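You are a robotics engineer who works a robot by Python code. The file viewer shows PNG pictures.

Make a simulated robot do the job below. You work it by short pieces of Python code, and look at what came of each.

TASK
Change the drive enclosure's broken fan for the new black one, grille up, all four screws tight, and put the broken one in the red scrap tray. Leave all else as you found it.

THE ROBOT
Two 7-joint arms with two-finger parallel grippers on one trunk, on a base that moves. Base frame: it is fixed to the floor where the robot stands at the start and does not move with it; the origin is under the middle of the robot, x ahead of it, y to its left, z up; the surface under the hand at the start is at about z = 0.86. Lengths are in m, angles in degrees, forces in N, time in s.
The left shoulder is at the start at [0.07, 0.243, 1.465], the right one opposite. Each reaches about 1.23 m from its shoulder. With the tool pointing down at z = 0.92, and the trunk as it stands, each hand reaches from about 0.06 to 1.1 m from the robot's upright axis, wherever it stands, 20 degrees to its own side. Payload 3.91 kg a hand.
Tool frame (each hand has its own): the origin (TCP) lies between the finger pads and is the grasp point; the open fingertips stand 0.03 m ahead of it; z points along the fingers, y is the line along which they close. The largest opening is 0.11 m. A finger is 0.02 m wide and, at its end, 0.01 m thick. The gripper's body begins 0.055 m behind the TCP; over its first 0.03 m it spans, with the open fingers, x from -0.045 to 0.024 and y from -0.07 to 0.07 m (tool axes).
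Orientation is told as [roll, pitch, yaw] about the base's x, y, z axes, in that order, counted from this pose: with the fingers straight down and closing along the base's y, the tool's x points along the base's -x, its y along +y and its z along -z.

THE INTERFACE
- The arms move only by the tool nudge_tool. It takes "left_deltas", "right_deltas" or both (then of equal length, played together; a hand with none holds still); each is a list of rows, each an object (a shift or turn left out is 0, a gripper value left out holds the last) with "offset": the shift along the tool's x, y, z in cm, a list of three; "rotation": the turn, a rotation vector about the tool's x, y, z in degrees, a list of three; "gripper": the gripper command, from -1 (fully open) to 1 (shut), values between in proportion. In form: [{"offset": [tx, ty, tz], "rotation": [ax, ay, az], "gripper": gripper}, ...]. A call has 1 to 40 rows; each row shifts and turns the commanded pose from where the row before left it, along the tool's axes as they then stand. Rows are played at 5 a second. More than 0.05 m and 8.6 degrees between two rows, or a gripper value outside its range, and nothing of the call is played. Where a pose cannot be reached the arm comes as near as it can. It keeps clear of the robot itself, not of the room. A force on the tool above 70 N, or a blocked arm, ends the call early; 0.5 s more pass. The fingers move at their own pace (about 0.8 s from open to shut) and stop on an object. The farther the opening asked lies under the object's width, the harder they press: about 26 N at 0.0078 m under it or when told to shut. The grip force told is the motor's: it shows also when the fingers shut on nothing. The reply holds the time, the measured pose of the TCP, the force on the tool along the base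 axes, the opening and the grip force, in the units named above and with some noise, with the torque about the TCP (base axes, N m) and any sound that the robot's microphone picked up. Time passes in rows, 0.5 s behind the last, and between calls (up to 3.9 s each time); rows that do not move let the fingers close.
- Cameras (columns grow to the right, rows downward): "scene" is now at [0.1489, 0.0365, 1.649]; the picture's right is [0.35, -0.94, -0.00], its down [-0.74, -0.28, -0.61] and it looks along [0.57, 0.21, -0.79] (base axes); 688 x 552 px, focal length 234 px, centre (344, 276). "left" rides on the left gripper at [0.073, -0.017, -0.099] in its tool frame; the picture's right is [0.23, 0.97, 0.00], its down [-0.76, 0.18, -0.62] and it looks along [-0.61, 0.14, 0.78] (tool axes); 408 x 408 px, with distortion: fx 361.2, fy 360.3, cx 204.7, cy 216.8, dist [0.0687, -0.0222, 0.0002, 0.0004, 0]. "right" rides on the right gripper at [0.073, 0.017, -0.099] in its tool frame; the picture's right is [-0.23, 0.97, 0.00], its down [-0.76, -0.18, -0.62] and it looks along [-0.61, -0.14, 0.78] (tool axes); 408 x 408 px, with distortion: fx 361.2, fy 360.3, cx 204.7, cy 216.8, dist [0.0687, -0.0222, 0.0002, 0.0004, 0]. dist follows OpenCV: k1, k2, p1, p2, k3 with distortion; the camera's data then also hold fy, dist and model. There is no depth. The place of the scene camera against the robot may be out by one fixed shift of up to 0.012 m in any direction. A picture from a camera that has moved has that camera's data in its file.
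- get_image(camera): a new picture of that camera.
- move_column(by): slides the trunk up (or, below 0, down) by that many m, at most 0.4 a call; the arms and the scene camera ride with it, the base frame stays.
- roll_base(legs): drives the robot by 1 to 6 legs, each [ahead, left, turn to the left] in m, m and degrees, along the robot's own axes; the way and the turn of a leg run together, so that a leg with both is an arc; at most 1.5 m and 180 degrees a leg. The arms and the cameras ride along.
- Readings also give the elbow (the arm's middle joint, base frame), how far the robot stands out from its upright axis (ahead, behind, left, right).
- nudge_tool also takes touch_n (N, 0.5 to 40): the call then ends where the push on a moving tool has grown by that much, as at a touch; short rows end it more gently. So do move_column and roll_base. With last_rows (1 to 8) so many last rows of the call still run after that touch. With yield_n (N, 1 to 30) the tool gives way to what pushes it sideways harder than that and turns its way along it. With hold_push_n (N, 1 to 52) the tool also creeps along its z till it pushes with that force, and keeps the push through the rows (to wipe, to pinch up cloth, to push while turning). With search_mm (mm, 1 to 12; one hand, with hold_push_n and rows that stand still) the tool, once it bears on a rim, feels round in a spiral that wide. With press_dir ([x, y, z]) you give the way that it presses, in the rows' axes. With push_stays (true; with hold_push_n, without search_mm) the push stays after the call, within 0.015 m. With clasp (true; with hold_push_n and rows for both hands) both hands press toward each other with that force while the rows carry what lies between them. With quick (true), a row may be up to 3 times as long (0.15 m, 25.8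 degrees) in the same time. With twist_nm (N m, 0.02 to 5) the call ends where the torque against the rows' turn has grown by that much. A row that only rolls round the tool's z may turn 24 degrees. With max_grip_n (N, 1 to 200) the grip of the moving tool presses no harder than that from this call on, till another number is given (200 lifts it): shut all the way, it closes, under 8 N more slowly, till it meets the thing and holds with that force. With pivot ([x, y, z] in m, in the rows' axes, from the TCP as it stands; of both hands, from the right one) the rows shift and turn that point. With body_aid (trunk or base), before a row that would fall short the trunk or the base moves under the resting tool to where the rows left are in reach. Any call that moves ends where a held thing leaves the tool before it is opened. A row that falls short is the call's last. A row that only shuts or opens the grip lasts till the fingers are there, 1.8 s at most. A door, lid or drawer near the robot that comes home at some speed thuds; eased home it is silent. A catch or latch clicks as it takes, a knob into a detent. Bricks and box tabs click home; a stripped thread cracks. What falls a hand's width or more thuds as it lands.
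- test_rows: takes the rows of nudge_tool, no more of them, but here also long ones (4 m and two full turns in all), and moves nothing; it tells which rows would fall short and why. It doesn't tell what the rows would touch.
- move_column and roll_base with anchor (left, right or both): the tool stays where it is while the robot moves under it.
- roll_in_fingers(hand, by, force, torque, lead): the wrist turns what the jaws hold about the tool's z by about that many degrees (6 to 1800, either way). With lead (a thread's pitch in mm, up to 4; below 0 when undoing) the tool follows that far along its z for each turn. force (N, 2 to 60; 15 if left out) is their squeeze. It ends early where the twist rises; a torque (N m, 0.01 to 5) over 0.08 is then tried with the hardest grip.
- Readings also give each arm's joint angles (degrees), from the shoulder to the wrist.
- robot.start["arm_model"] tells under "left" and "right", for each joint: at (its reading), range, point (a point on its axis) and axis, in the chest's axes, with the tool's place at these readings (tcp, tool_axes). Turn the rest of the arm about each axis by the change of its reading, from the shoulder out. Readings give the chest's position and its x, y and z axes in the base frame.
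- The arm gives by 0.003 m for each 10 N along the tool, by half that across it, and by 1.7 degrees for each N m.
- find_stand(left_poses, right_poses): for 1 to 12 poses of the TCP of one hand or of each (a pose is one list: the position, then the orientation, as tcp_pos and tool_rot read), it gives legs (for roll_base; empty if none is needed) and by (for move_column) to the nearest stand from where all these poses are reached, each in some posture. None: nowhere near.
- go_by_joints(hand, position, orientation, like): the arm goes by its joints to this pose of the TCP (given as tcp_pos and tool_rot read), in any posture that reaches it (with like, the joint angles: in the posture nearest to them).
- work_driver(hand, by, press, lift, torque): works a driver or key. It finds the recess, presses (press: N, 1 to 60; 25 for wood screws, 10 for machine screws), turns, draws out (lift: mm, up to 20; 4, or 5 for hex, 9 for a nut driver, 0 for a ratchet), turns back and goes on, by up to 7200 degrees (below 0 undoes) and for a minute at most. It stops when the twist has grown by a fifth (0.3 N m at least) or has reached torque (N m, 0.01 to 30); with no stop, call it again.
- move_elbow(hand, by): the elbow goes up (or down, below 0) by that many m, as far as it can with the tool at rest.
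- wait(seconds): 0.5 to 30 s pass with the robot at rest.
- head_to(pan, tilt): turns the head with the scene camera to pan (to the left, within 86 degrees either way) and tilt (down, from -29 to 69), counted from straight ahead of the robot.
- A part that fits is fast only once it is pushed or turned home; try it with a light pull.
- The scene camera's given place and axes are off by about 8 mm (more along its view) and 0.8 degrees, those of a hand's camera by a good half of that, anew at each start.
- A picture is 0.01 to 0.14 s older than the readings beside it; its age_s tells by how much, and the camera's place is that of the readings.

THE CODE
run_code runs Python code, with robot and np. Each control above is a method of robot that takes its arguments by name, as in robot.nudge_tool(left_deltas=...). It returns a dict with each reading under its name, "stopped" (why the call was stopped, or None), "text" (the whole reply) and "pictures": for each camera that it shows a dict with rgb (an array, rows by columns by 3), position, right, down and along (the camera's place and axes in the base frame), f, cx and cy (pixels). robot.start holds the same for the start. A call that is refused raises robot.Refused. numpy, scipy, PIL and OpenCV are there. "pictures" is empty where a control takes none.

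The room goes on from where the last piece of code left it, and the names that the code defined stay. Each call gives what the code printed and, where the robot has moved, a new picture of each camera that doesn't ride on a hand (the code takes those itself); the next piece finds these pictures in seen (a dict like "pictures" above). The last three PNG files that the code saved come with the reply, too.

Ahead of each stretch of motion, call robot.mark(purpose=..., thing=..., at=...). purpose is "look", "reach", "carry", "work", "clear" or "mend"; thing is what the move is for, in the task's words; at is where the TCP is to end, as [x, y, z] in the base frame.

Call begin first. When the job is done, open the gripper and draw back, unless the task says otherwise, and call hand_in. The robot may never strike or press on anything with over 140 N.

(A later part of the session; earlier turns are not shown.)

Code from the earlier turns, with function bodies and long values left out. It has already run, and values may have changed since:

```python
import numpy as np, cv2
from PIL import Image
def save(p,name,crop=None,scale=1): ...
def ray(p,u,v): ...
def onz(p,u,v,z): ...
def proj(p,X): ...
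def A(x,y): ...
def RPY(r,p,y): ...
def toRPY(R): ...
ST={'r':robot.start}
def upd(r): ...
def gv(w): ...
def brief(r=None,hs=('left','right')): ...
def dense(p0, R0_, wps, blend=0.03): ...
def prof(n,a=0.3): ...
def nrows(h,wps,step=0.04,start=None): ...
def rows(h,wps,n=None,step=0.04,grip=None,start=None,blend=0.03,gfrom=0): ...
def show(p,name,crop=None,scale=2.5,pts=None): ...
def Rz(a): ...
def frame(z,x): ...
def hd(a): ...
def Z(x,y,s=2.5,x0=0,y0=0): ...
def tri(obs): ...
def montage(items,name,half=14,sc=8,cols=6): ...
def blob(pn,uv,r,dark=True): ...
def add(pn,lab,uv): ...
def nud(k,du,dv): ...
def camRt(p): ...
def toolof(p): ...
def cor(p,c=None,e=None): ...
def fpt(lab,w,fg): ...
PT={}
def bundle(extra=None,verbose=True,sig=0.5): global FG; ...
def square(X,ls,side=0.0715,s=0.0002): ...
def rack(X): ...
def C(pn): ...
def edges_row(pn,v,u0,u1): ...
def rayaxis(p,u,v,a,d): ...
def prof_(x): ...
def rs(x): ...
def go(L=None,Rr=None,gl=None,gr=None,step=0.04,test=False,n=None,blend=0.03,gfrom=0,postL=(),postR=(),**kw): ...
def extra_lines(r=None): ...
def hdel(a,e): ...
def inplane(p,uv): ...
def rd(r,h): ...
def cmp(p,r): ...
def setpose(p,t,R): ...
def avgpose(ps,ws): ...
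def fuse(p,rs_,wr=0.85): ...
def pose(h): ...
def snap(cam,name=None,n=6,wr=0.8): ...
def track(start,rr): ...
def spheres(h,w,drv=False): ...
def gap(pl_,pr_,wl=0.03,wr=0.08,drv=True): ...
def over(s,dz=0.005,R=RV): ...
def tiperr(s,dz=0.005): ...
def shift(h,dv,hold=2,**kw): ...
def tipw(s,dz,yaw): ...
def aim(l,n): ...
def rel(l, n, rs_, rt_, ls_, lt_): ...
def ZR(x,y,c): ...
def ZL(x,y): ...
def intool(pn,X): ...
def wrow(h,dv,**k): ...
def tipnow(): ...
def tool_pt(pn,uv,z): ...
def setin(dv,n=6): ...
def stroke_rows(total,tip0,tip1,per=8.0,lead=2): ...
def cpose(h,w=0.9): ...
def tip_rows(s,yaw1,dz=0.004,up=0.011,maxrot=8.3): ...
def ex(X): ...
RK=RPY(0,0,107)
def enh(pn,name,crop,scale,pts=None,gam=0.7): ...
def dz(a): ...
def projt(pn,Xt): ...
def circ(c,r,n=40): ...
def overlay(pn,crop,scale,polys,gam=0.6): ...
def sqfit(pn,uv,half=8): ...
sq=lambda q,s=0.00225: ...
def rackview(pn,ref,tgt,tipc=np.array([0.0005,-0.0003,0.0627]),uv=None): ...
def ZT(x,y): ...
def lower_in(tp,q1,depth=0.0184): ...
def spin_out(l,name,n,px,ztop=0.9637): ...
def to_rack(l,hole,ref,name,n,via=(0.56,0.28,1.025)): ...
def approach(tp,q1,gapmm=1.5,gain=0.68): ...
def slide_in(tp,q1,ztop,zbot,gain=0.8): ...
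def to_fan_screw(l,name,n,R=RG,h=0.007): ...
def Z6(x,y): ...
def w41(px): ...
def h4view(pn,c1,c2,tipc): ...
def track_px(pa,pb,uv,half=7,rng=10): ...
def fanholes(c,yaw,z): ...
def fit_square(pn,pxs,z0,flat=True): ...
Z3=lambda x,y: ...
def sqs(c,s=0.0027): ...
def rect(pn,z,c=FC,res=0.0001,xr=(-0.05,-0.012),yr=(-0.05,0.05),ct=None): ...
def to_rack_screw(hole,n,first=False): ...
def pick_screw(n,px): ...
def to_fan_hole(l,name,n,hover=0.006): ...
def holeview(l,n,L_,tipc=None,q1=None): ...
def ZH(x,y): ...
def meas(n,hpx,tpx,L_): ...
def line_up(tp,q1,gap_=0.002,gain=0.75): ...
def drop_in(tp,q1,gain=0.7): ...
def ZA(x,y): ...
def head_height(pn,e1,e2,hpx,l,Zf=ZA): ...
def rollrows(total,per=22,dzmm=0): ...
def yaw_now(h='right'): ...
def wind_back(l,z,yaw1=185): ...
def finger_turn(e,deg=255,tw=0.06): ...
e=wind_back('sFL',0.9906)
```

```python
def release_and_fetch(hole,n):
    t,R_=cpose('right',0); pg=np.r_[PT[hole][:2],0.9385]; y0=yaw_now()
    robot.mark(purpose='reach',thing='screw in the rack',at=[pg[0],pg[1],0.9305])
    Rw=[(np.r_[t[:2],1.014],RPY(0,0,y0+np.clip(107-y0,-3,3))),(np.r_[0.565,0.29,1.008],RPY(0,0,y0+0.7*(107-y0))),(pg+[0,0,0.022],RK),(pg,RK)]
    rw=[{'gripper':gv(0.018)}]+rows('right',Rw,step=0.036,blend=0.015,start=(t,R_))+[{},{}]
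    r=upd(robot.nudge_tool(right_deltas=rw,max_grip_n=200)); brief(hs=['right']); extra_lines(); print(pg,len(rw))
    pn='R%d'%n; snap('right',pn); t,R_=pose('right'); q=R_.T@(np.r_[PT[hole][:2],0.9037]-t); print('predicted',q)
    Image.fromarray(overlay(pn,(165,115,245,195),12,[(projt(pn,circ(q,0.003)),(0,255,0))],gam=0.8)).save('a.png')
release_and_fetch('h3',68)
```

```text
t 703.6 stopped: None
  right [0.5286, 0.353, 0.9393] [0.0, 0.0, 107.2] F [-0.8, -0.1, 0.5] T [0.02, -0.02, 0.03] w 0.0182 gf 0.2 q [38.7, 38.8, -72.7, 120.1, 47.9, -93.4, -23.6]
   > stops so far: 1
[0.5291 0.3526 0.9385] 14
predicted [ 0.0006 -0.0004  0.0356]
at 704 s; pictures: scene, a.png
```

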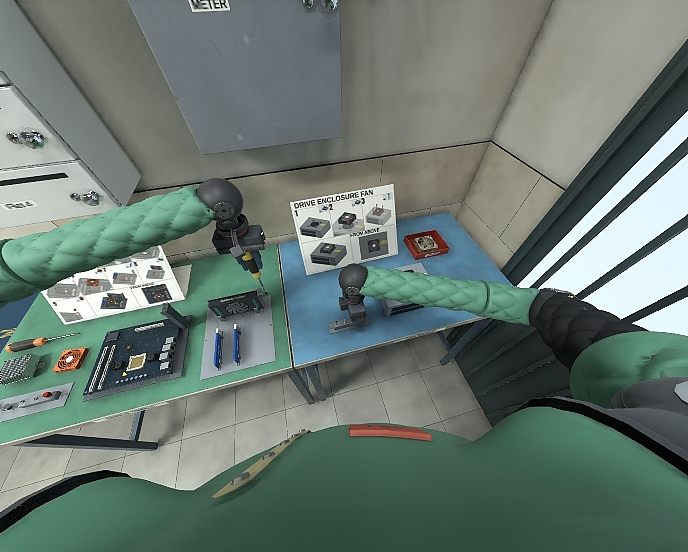

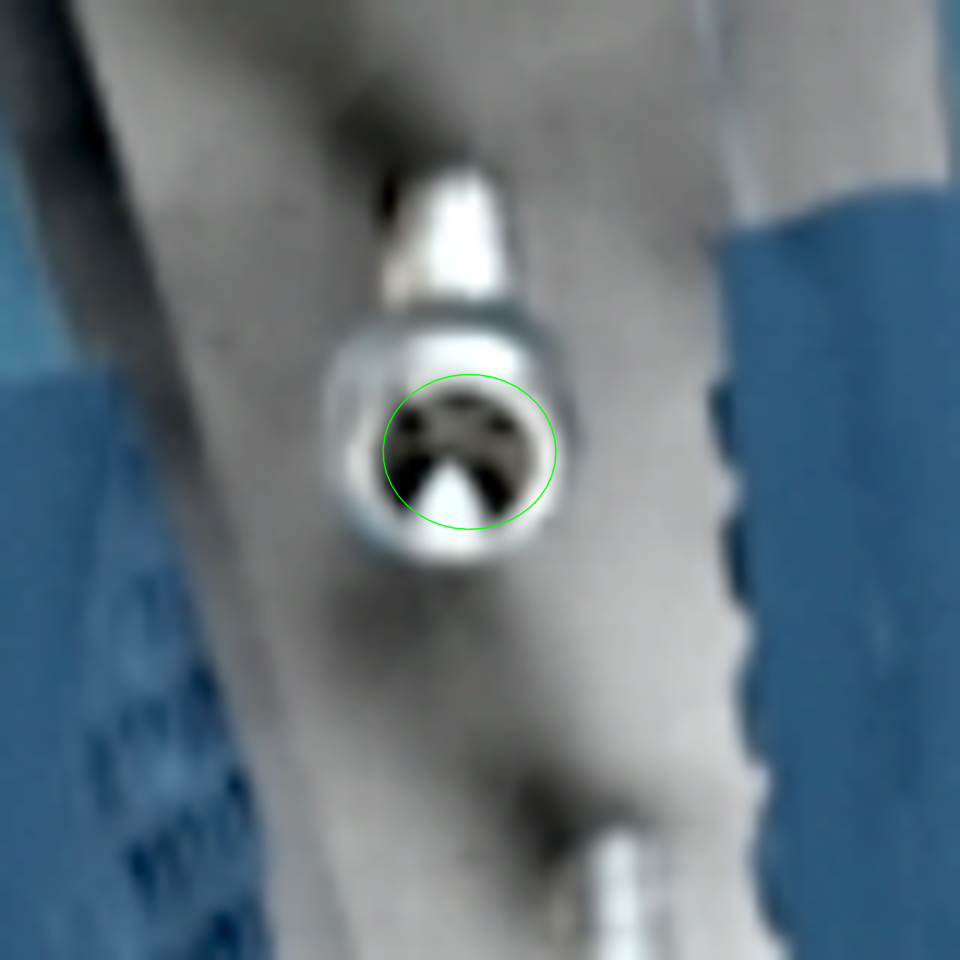

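```python
r=pick_screw(68,(455,461))
if 0.006<r['right_grip_width']<0.009: L_=to_fan_hole('sBR','screw, into the back-right hole',69)
```

```text
seen [ 0.0004 -0.0009  0.0356]
t 705.2 stopped: None
  right [0.5285, 0.3537, 0.9317] [-0.1, 0.1, 106.9] F [-0.2, 0.6, 1.0] T [0.04, 0.01, -0.01] w 0.0075 gf 26.0 q [38.4, 38.7, -72.9, 119.5, 47.2, -92.9, -23.6]
   > stops so far: 1
L 0.0645
t 710.5 stopped: None
  right [0.7086, 0.1341, 1.0294] [-0.1, 0.0, 106.9] F [-0.4, 0.2, 0.2] T [0.04, -0.01, 0.0] w 0.0075 gf 25.1 q [45.3, 57.6, -61.6, 112.1, 64.8, -88.1, -47.9]
   > stops so far: 1
[0.7063 0.1344 1.0307] 22
hole predicted [-0.0008  0.002   0.0689]
at 711 s; pictures: scene, a.png
```

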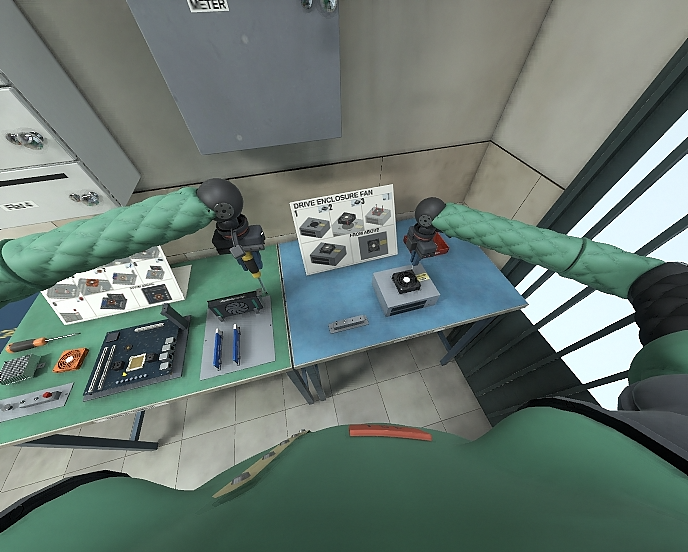

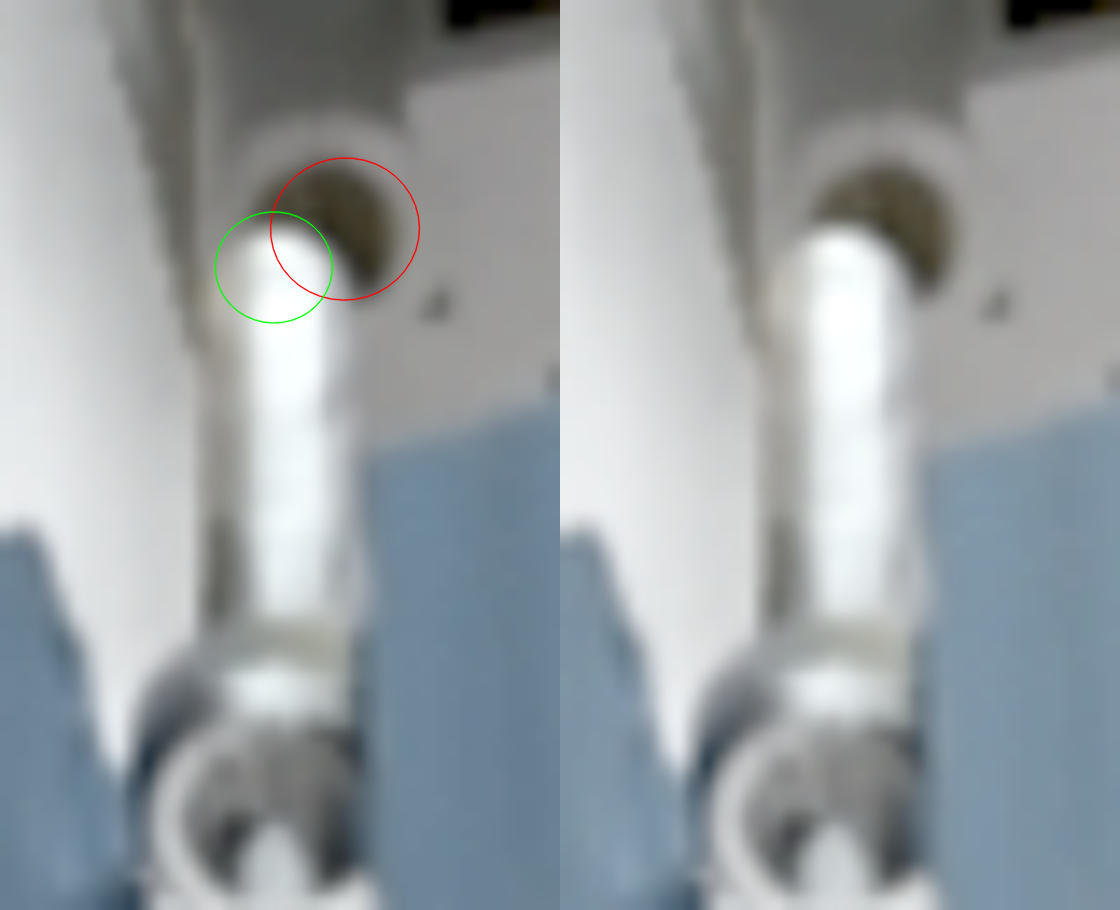

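```python
L_=0.0637; tp,q1=meas(69,(323,232),(272,285),L_)
line_up(tp,q1); holeview('sBR',70,L_,tp)
```

```text
hole [-0.0007  0.0012  0.0689] tip [ 0.     -0.0004  0.0637] diff [-0.0008  0.0016  0.0052]
t 711.2 stopped: None
  right [0.7061, 0.1333, 1.0256] [-0.1, 0.0, 106.9] F [-0.2, -0.5, 0.2] T [0.03, -0.01, 0.04] w 0.0075 gf 25.8 q [45.0, 57.7, -61.7, 112.1, 64.6, -87.7, -47.9]
hole predicted [-0.001  -0.0005  0.0654]
at 711 s; pictures: scene, a.png
```

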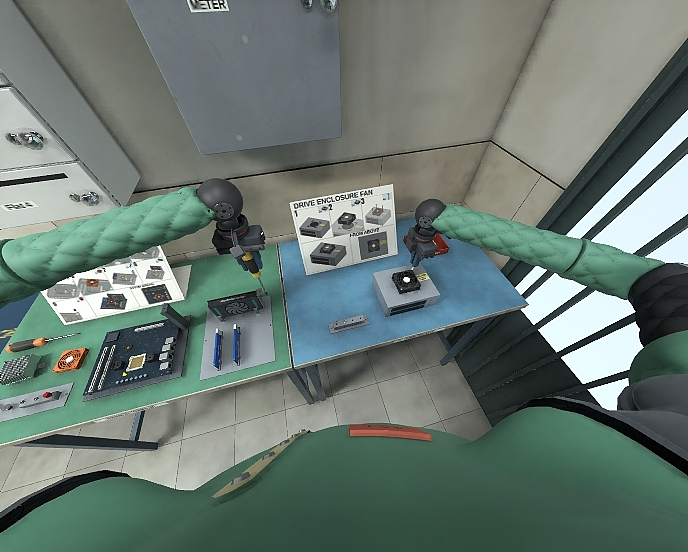

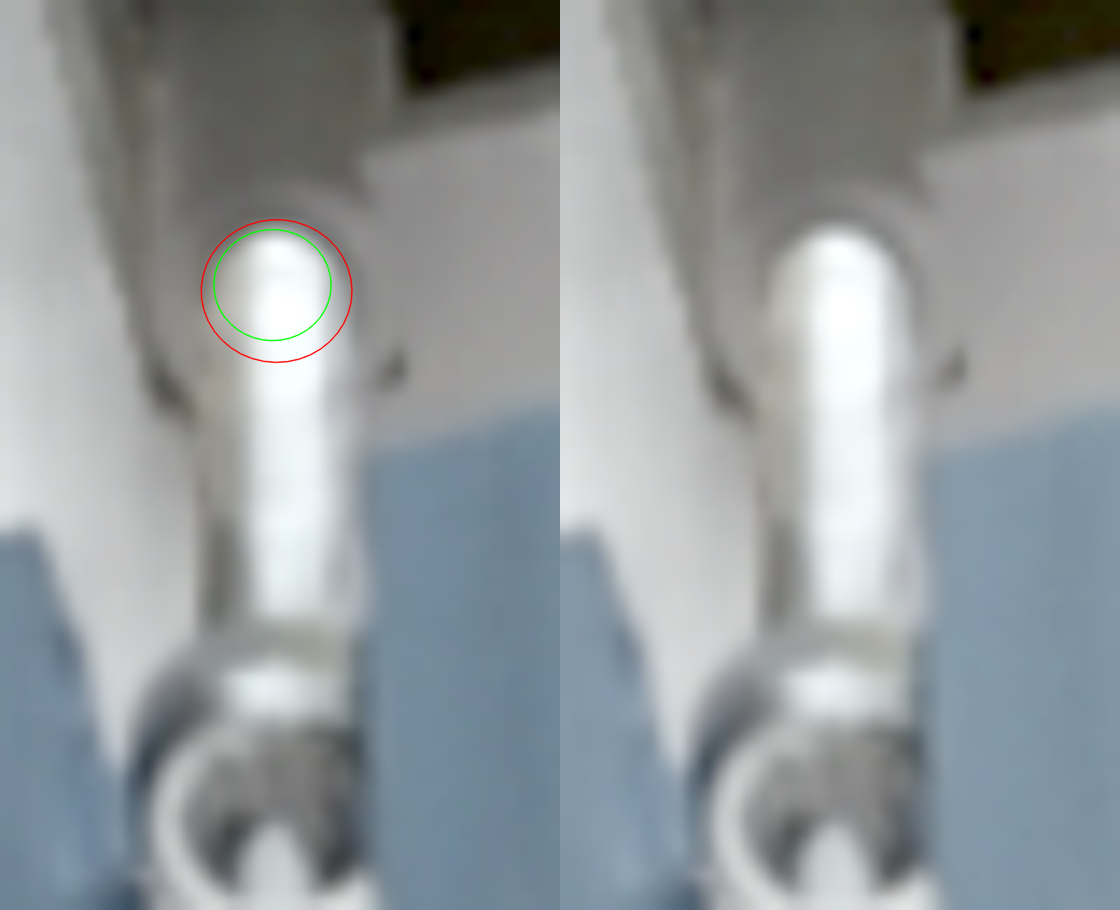

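```python
tp,q1=meas(70,(276,298),(272,285),L_)
drop_in(tp,q1,0.8)
def start_thread(l,name,tp):
    robot.mark(purpose='work',thing=name+', spin in',at=list(PT[l]+[0,0,0.028]))
    rw=[{},{'rotation':[0,0,6]}]+[{'rotation':[0,0,14]}]*12+[{'rotation':[0,0,6]}]
    r=upd(robot.nudge_tool(right_deltas=rw,hold_push_n=3,twist_nm=0.12,pivot=[float(tp[0]),-0.0003,0.028])); brief(hs=['right']); extra_lines()
if ST['r']['right_tcp_pos'][2]-L_<0.9338: start_thread('sBR','back-right screw',tp)
snap('right','R71'); Image.fromarray(overlay('R71',(165,105,245,195),10,[],gam=0.6)).save('a.png')
```

```text
hole [-0.0012 -0.0006  0.0654] tip [ 0.     -0.0004  0.0637] diff [-0.0012 -0.0001  0.0017]
t 714.7 stopped: stopped in row 15 (right hand): the force on the tool changed by as much as was asked; the commanded pose now lies on the row's line, as far along as the tool got
  right [0.7048, 0.1351, 0.994] [-0.2, 0.0, 106.9] F [2.5, 0.6, -1.6] T [0.03, -0.07, 0.0] w 0.0075 gf 26.0 q [43.4, 56.8, -62.6, 110.5, 62.6, -85.6, -48.3]
   > stops so far: 1
   > stopped in row 15 (right hand): the force on the tool changed by as much as was asked; the commanded pose now lies on the row's line, as far along as the tool got
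tip z 0.9303
t 718.1 stopped: None
  right [0.7058, 0.1335, 0.9934] [0.0, -0.3, -72.8] F [3.0, -3.6, 3.2] T [-0.07, -0.06, 0.0] w 0.0075 gf 25.9 q [23.7, 45.4, -34.1, 110.2, 50.7, -100.9, 121.5]
   > stops so far: 1
at 718 s; pictures: scene, a.png
```

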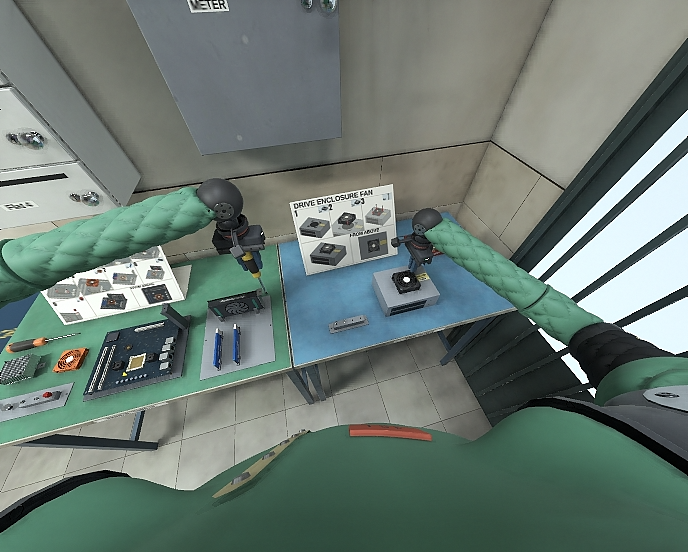

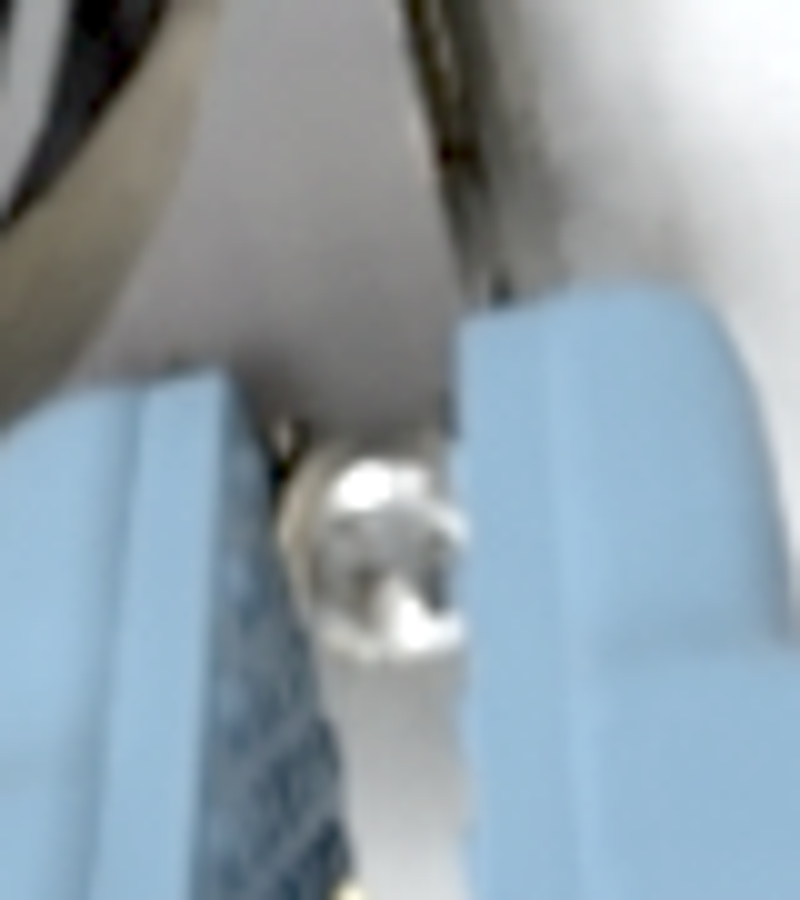

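```python
def spin_in(l,n,done=180,maxn=6):
    tiles=[]
    for k in range(maxn):
        z=0.9906+max(1475-done-140,0)*0.0007/360
        e=wind_back(l,z,205)
        if np.linalg.norm(e[:2])>0.003: print('off centre'); break
        y0=yaw_now(); r=finger_turn(e,280); done+=y0-yaw_now(); print('done',done)
        pn='R%d_%d'%(n,k); snap('right',pn); tiles.append(overlay(pn,(175,105,235,190),5,[],gam=0.6))
        if r['stopped'] or not 0.006<r['right_grip_width']<0.009: break
    Image.fromarray(np.hstack(tiles)).save('a.png'); return done
spin_in('sBR',72,maxn=5)
```

```text
t 723.0 stopped: None
  right [0.7055, 0.136, 0.9935] [-0.4, 0.0, -155.2] F [0.1, -0.7, 0.6] T [0.03, 0.0, 0.02] w 0.0155 gf 0.0 q [50.6, 58.2, -72.0, 110.1, 65.5, -81.5, -144.6]
off [0.0001 0.0018 0.0006]
t 727.6 stopped: None
  right [0.7061, 0.1359, 0.9925] [-0.3, 0.1, -75.5] F [-2.0, -2.1, 0.3] T [-0.04, 0.1, 0.01] w 0.0076 gf 17.7 q [23.3, 45.0, -33.5, 109.9, 50.7, -101.1, 123.7]
   > stops so far: 1
done 460.30000000000007
t 731.9 stopped: None
  right [0.7074, 0.1326, 0.9913] [0.0, -0.2, -154.6] F [0.2, 0.0, 0.3] T [0.0, 0.01, -0.02] w 0.0155 gf 0.0 q [50.5, 58.3, -71.9, 110.1, 65.4, -81.6, -145.1]
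off [-0.0002 -0.0021 -0.001 ]
t 736.5 stopped: None
  right [0.7067, 0.1348, 0.9944] [0.1, 0.2, -75.1] F [-2.1, -1.7, 0.4] T [-0.06, 0.07, -0.02] w 0.0078 gf 20.3 q [23.7, 45.7, -34.2, 110.1, 51.3, -100.2, 123.8]
   > stops so far: 1
done 740.8000000000002
t 740.7 stopped: None
  right [0.7071, 0.1339, 0.9907] [0.3, -0.2, -154.6] F [0.6, -0.5, 0.3] T [-0.01, -0.02, -0.01] w 0.0157 gf 0.1 q [50.8, 58.2, -72.3, 110.0, 65.3, -81.6, -145.1]
off [-0.0005 -0.0008 -0.0011]
t 745.9 stopped: None
  right [0.706, 0.134, 0.9903] [0.3, 0.0, -74.9] F [6.6, 1.9, -0.3] T [0.02, -0.17, 0.02] w 0.0082 gf 19.4 q [23.7, 46.1, -34.7, 110.4, 51.2, -99.7, 124.0]
   > stops so far: 1
done 1021.1000000000001
t 750.8 stopped: None
  right [0.7066, 0.1337, 0.9934] [0.3, -0.3, -154.8] F [-0.4, -0.2, -0.4] T [0.01, 0.03, 0.01] w 0.0162 gf 0.0 q [51.3, 58.3, -72.8, 110.2, 65.5, -81.7, -144.6]
off [ 0.     -0.0008  0.0022]
t 755.3 stopped: None
  right [0.7068, 0.1352, 0.9916] [-0.3, -0.2, -75.1] F [-0.2, 0.7, 2.1] T [0.0, -0.02, -0.03] w 0.0076 gf 17.9 q [24.4, 46.0, -35.4, 110.0, 51.4, -100.2, 124.3]
   > stops so far: 1
done 1301.4
t 759.7 stopped: None
  right [0.7058, 0.1365, 0.9906] [0.0, 0.2, -154.6] F [0.5, -0.4, 1.5] T [0.07, -0.02, -0.01] w 0.0154 gf 0.0 q [50.9, 58.4, -72.7, 110.2, 65.1, -81.0, -144.7]
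off [-0.0004  0.0021 -0.0001]
t 765.6 stopped: stopped in row 17 (right hand): the torque grew by the amount asked; the commanded pose is now the measured one
  right [0.705, 0.1352, 0.99] [0.6, 0.2, -14.5] F [-0.7, 2.0, 0.9] T [0.07, 0.02, -0.01] w 0.0078 gf 18.6 q [30.8, 51.5, -45.6, 110.1, 57.0, -93.3, 67.8]
   > stops so far: 1
   > stopped in row 17 (right hand): the torque grew by the amount asked; the commanded pose is now the measured one
done 1521.3000000000002
at 766 s; pictures: scene, a.png
```

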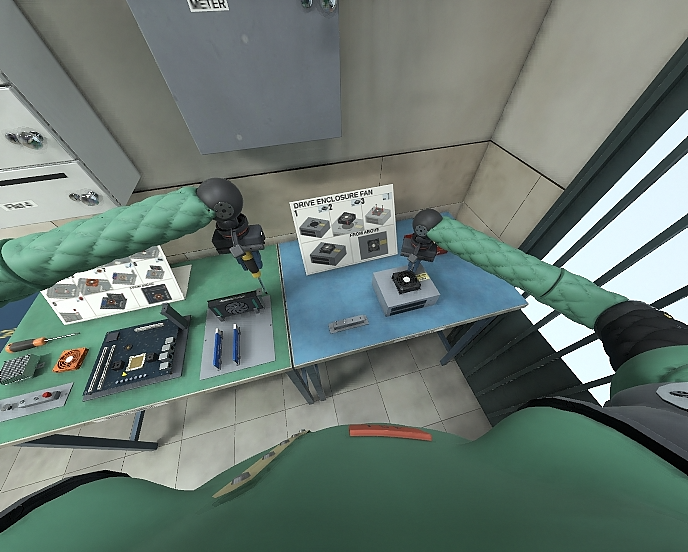

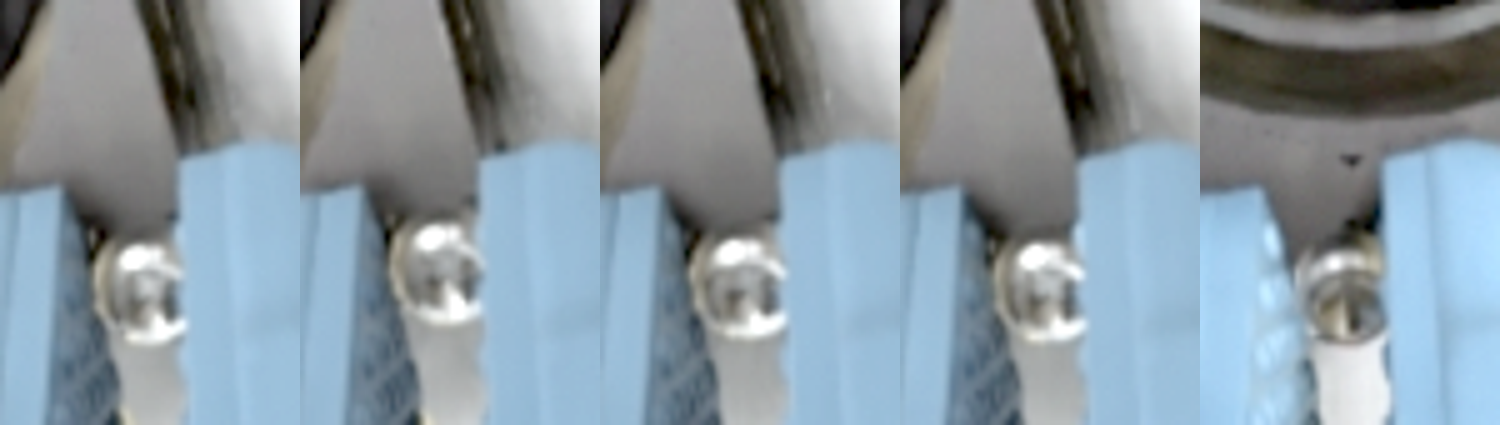

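```python
import inspect
release_and_fetch('h2',73)
```

```text
t 772.7 stopped: None
  right [0.5212, 0.3788, 0.9372] [0.1, 0.7, 107.1] F [0.3, 0.0, 0.1] T [0.0, 0.01, 0.02] w 0.0181 gf 0.0 q [42.4, 36.6, -77.4, 119.3, 48.3, -92.9, -19.7]
   > stops so far: 1
[0.5204 0.3814 0.9385] 30
predicted [-0.0031 -0.      0.0335]
at 773 s; pictures: scene, a.png
```

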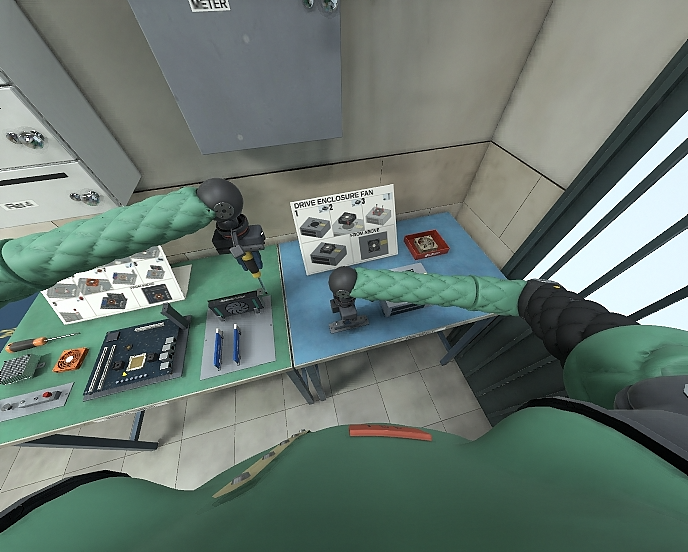

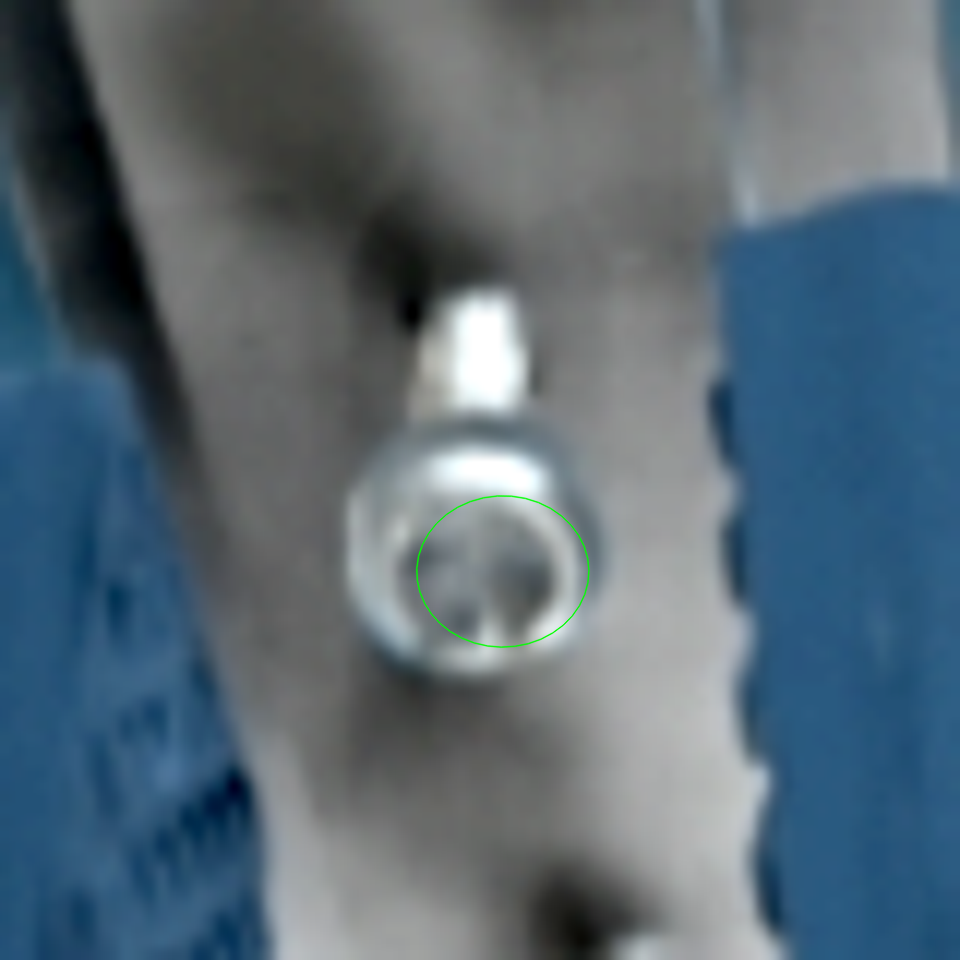

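```python
r=pick_screw(73,(478,575))
if 0.006<r['right_grip_width']<0.009:
    L_=to_fan_hole('sFR','third screw',74)
```

```text
seen [-0.003  -0.0009  0.0335]
t 774.3 stopped: None
  right [0.5195, 0.3821, 0.9305] [0.1, -0.1, 107.0] F [-1.0, -1.0, 1.7] T [0.02, 0.04, 0.02] w 0.0076 gf 25.8 q [41.9, 36.4, -77.4, 118.7, 48.1, -91.7, -20.1]
   > stops so far: 1
L 0.06330000000000002
t 779.5 stopped: None
  right [0.638, 0.1137, 1.0282] [0.1, -0.2, 107.0] F [-1.1, 0.4, 0.2] T [0.01, 0.0, 0.03] w 0.0076 gf 26.0 q [45.0, 64.3, -66.3, 120.6, 65.1, -83.7, -43.6]
   > stops so far: 1
[0.6381 0.1137 1.0295] 22
hole predicted [0.0002 0.0001 0.068 ]
at 780 s; pictures: scene, a.png
```

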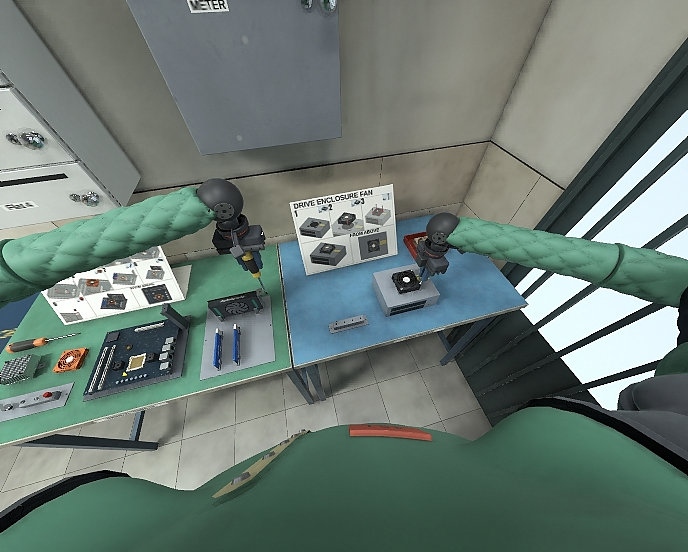

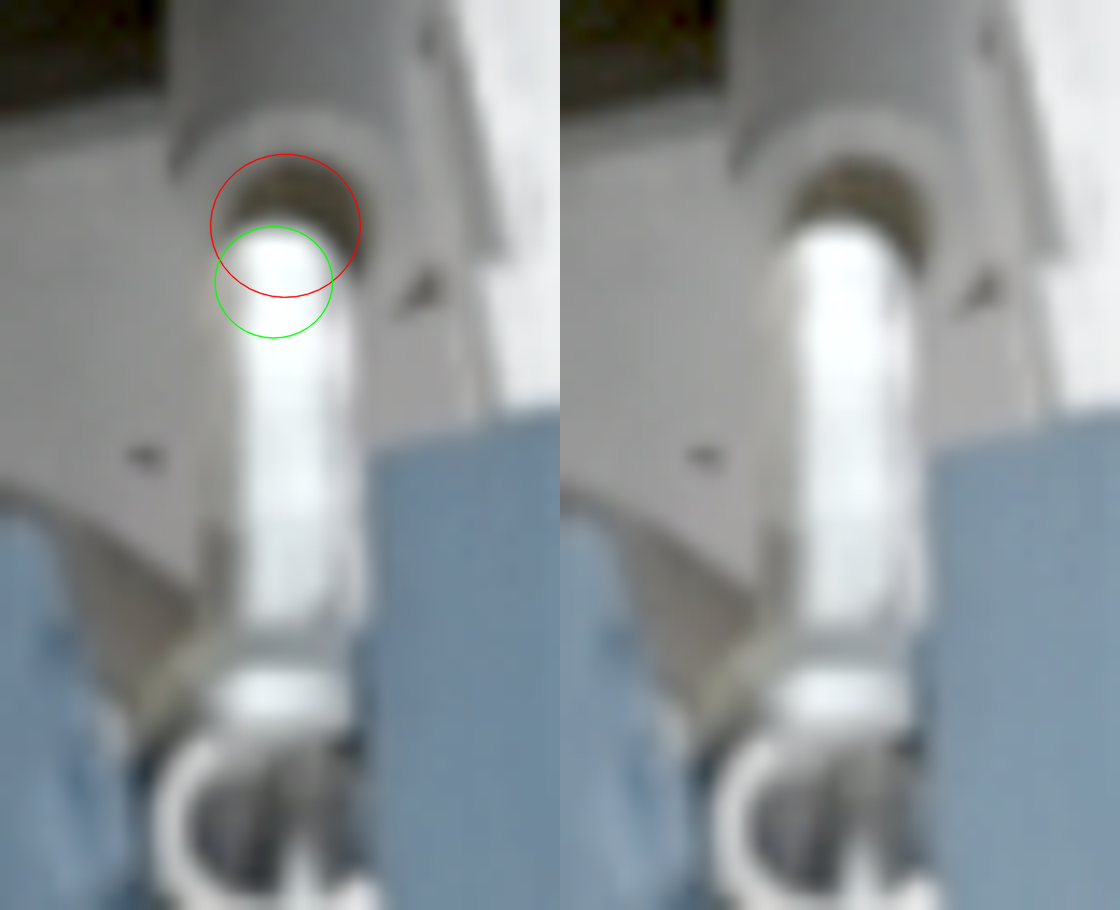

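```python
L_=0.0637
tp,q1=meas(74,(297,226),(274,278),L_)
```

```text
hole [0.0001 0.0005 0.068 ] tip [ 0.0003 -0.0003  0.0637] diff [-0.0002  0.0008  0.0043]
at 780 s; pictures: none, as the robot has not moved
```

```python
drop_in(tp,q1,0.75)
print(ST['r']['right_tcp_pos'][2]-L_)
snap('right','R75'); Image.fromarray(overlay('R75',(175,105,235,190),10,[],gam=0.6)).save('a.png')
```

```text
t 783.0 stopped: stopped in row 15 (right hand): the force on the tool changed by as much as was asked; the commanded pose now lies on the row's line, as far along as the tool got
  right [0.6374, 0.1136, 0.9944] [0.1, -0.5, 107.0] F [0.0, 2.6, -1.8] T [0.06, -0.03, -0.02] w 0.0076 gf 25.8 q [43.0, 63.2, -67.2, 118.7, 62.8, -81.5, -44.0]
   > stops so far: 1
   > stopped in row 15 (right hand): the force on the tool changed by as much as was asked; the commanded pose now lies on the row's line, as far along as the tool got
tip z 0.9307
0.9307
at 783 s; pictures: scene, a.png
```

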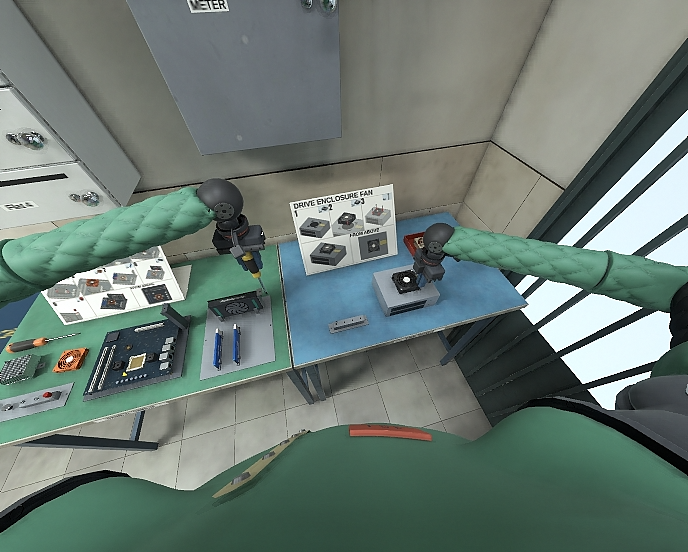

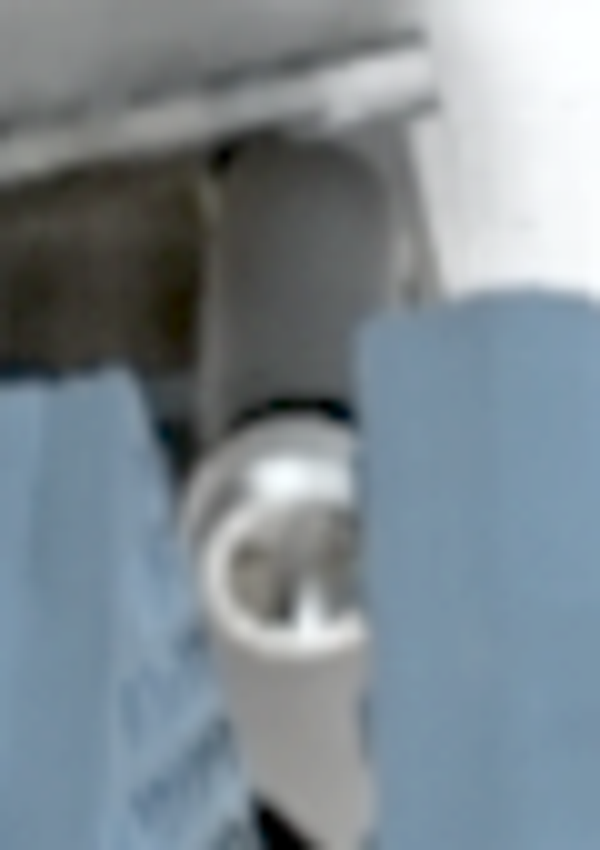

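```python
start_thread('sFR','third screw',tp)
if not ST['r']['stopped'] or True:
    done=107-yaw_now(); print('done',done)
    done=spin_in('sFR',76,done=180,maxn=6)
```

```text
t 786.4 stopped: None
  right [0.6374, 0.1128, 0.9946] [0.1, 0.4, -73.1] F [-0.9, 0.6, 0.3] T [0.02, 0.0, -0.04] w 0.0075 gf 26.1 q [23.2, 56.0, -41.7, 118.4, 56.3, -92.9, 129.3]
   > stops so far: 1
done 180.1
t 790.9 stopped: None
  right [0.6394, 0.1129, 0.9922] [0.0, -0.1, -154.8] F [0.2, 0.1, 0.7] T [0.02, -0.02, 0.03] w 0.0167 gf 0.1 q [49.7, 64.0, -75.7, 118.2, 63.9, -78.6, -140.6]
off [-0.0009 -0.0013 -0.0006]
t 795.6 stopped: None
  right [0.6375, 0.1134, 0.9916] [0.1, -0.4, -74.9] F [0.0, -1.0, -0.8] T [-0.06, 0.02, -0.05] w 0.0083 gf 17.6 q [22.9, 55.5, -41.6, 118.5, 55.2, -93.4, 131.3]
   > stops so far: 1
done 460.1
t 799.9 stopped: None
  right [0.6379, 0.1148, 0.992] [-0.3, -0.2, -155.0] F [0.8, -0.7, 0.6] T [-0.01, -0.03, 0.0] w 0.0159 gf 0.1 q [49.2, 63.9, -74.7, 118.4, 64.2, -79.0, -140.5]
off [-0.0003  0.0011 -0.0003]
t 805.5 stopped: None
  right [0.6383, 0.1145, 0.9928] [-0.1, 0.1, -75.4] F [-4.0, 1.2, 0.8] T [0.03, 0.13, -0.01] w 0.0076 gf 19.3 q [23.6, 56.0, -42.4, 118.3, 56.2, -92.6, 131.9]
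   > stops so far: 1
done 740.5
t 809.8 stopped: None
  right [0.6374, 0.1123, 0.9923] [-0.2, 0.0, -154.5] F [-0.1, -0.7, 0.5] T [-0.06, -0.05, 0.01] w 0.0159 gf 0.0 q [49.1, 64.1, -74.9, 118.4, 64.0, -78.8, -141.0]
off [ 0.0012 -0.001   0.0005]
t 814.9 stopped: None
  right [0.6392, 0.1149, 0.9917] [-0.4, 0.3, -75.0] F [0.0, 2.2, -0.1] T [0.01, 0.04, -0.03] w 0.0078 gf 17.7 q [23.4, 55.9, -42.0, 118.2, 56.4, -92.9, 131.2]
   > stops so far: 1
done 1021.0
t 819.1 stopped: None
  right [0.6384, 0.113, 0.9913] [0.1, 0.2, -154.7] F [-0.1, 0.0, 0.5] T [0.01, -0.01, -0.02] w 0.0156 gf 0.0 q [50.3, 64.4, -76.4, 118.7, 63.8, -78.1, -140.4]
off [-0.     -0.0008  0.0001]
t 824.1 stopped: None
  right [0.6387, 0.1131, 0.9912] [0.2, -0.1, -74.8] F [2.9, -1.7, 1.0] T [-0.04, -0.08, -0.01] w 0.0072 gf 20.5 q [23.9, 56.3, -43.0, 118.5, 55.9, -92.3, 131.6]
   > stops so far: 1
done 1301.1
t 828.3 stopped: None
  right [0.6378, 0.1137, 0.9904] [-0.3, 0.1, -154.7] F [0.2, 0.5, 0.8] T [-0.04, 0.0, 0.0] w 0.0154 gf 0.0 q [50.3, 64.3, -76.5, 118.6, 64.0, -78.0, -140.3]
off [ 0.0002  0.0001 -0.0003]
t 833.3 stopped: stopped in row 17 (right hand): the torque grew by the amount asked; the commanded pose is now the measured one
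  right [0.6374, 0.1125, 0.9901] [-0.2, -0.2, 8.1] F [-1.3, -0.1, -0.3] T [0.03, 0.06, -0.02] w 0.0077 gf 15.2 q [32.9, 60.5, -55.0, 118.6, 59.4, -86.6, 52.5]
   > stops so far: 1
   > stopped in row 17 (right hand): the torque grew by the amount asked; the commanded pose is now the measured one
done 1498.3
at 833 s; pictures: scene, a.png
```

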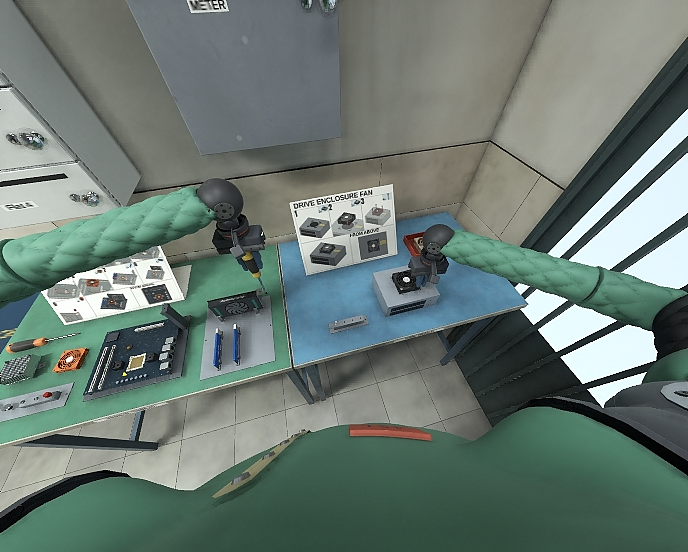

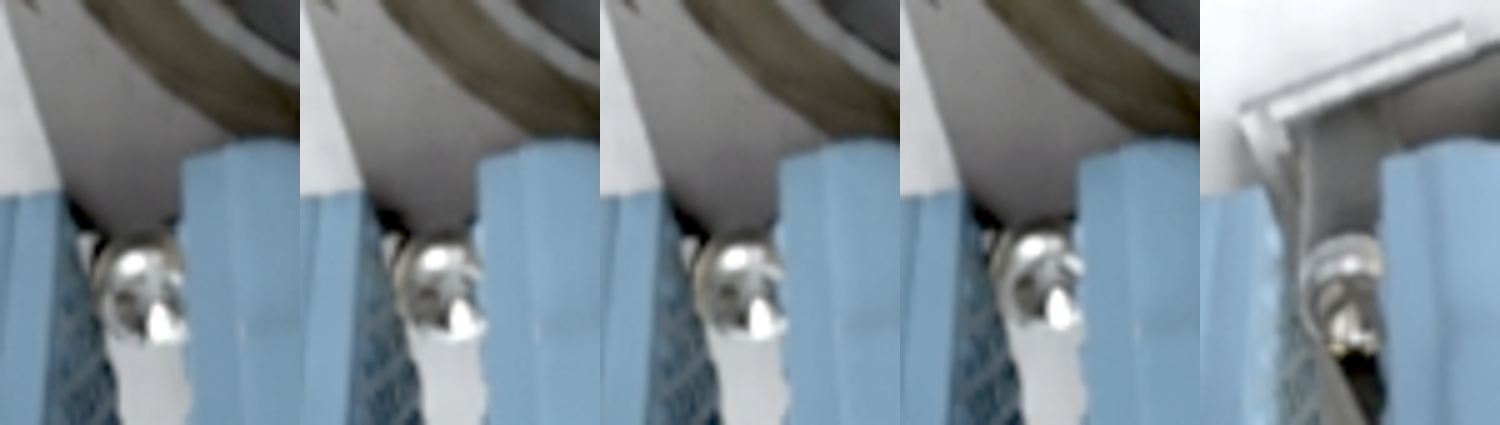

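```python
release_and_fetch('h1',77)
```

```text
t 839.2 stopped: None
  right [0.5109, 0.4113, 0.9383] [-0.1, -0.2, 106.9] F [0.0, 0.5, -0.6] T [-0.01, -0.02, 0.04] w 0.0179 gf 0.0 q [44.7, 33.6, -80.3, 118.5, 48.9, -92.2, -16.4]
   > stops so far: 1
[0.5117 0.4102 0.9385] 26
predicted [ 0.0014 -0.0003  0.0346]
at 839 s; pictures: scene, a.png
```

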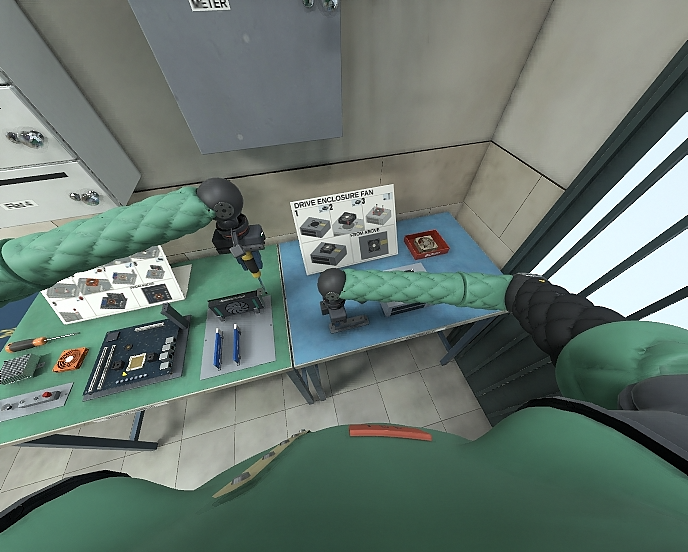

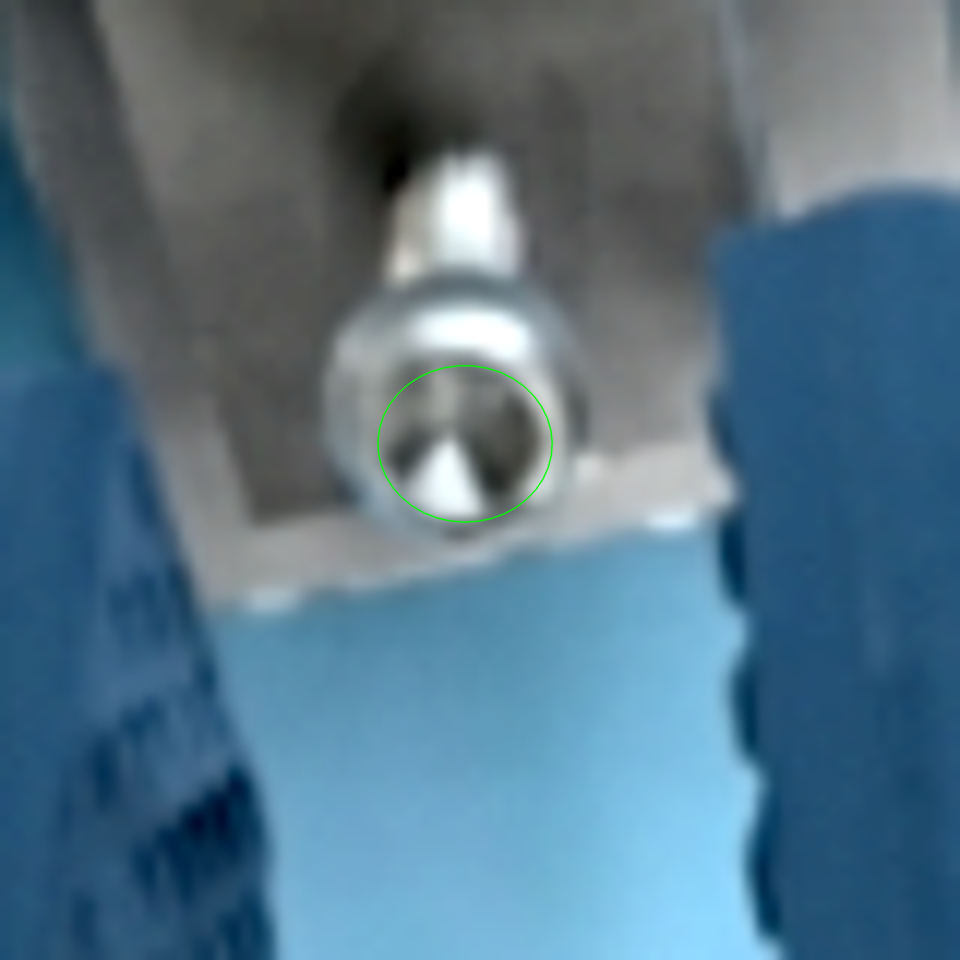

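```python
r=pick_screw(77,(461,437))
if 0.006<r['right_grip_width']<0.009:
    L_=to_fan_hole('sBL','fourth screw',78)
```

```text
seen [ 0.0016 -0.0004  0.0348]
t 840.7 stopped: None
  right [0.5138, 0.4106, 0.9312] [0.3, 0.4, 106.9] F [-0.9, 0.4, -0.8] T [-0.01, 0.02, 0.02] w 0.0073 gf 26.1 q [44.6, 33.4, -80.6, 117.7, 48.8, -92.3, -16.7]
   > stops so far: 1
L 0.06400000000000006
t 845.6 stopped: None
  right [0.6852, 0.2019, 1.0298] [-0.3, 0.0, 107.0] F [-0.3, -0.3, -0.3] T [-0.01, 0.01, 0.0] w 0.0073 gf 26.0 q [51.1, 53.7, -69.9, 114.4, 64.2, -87.5, -39.8]
   > stops so far: 1
[0.6855 0.2028 1.0302] 21
hole predicted [-0.0008 -0.0004  0.0698]
at 846 s; pictures: scene, a.png
```

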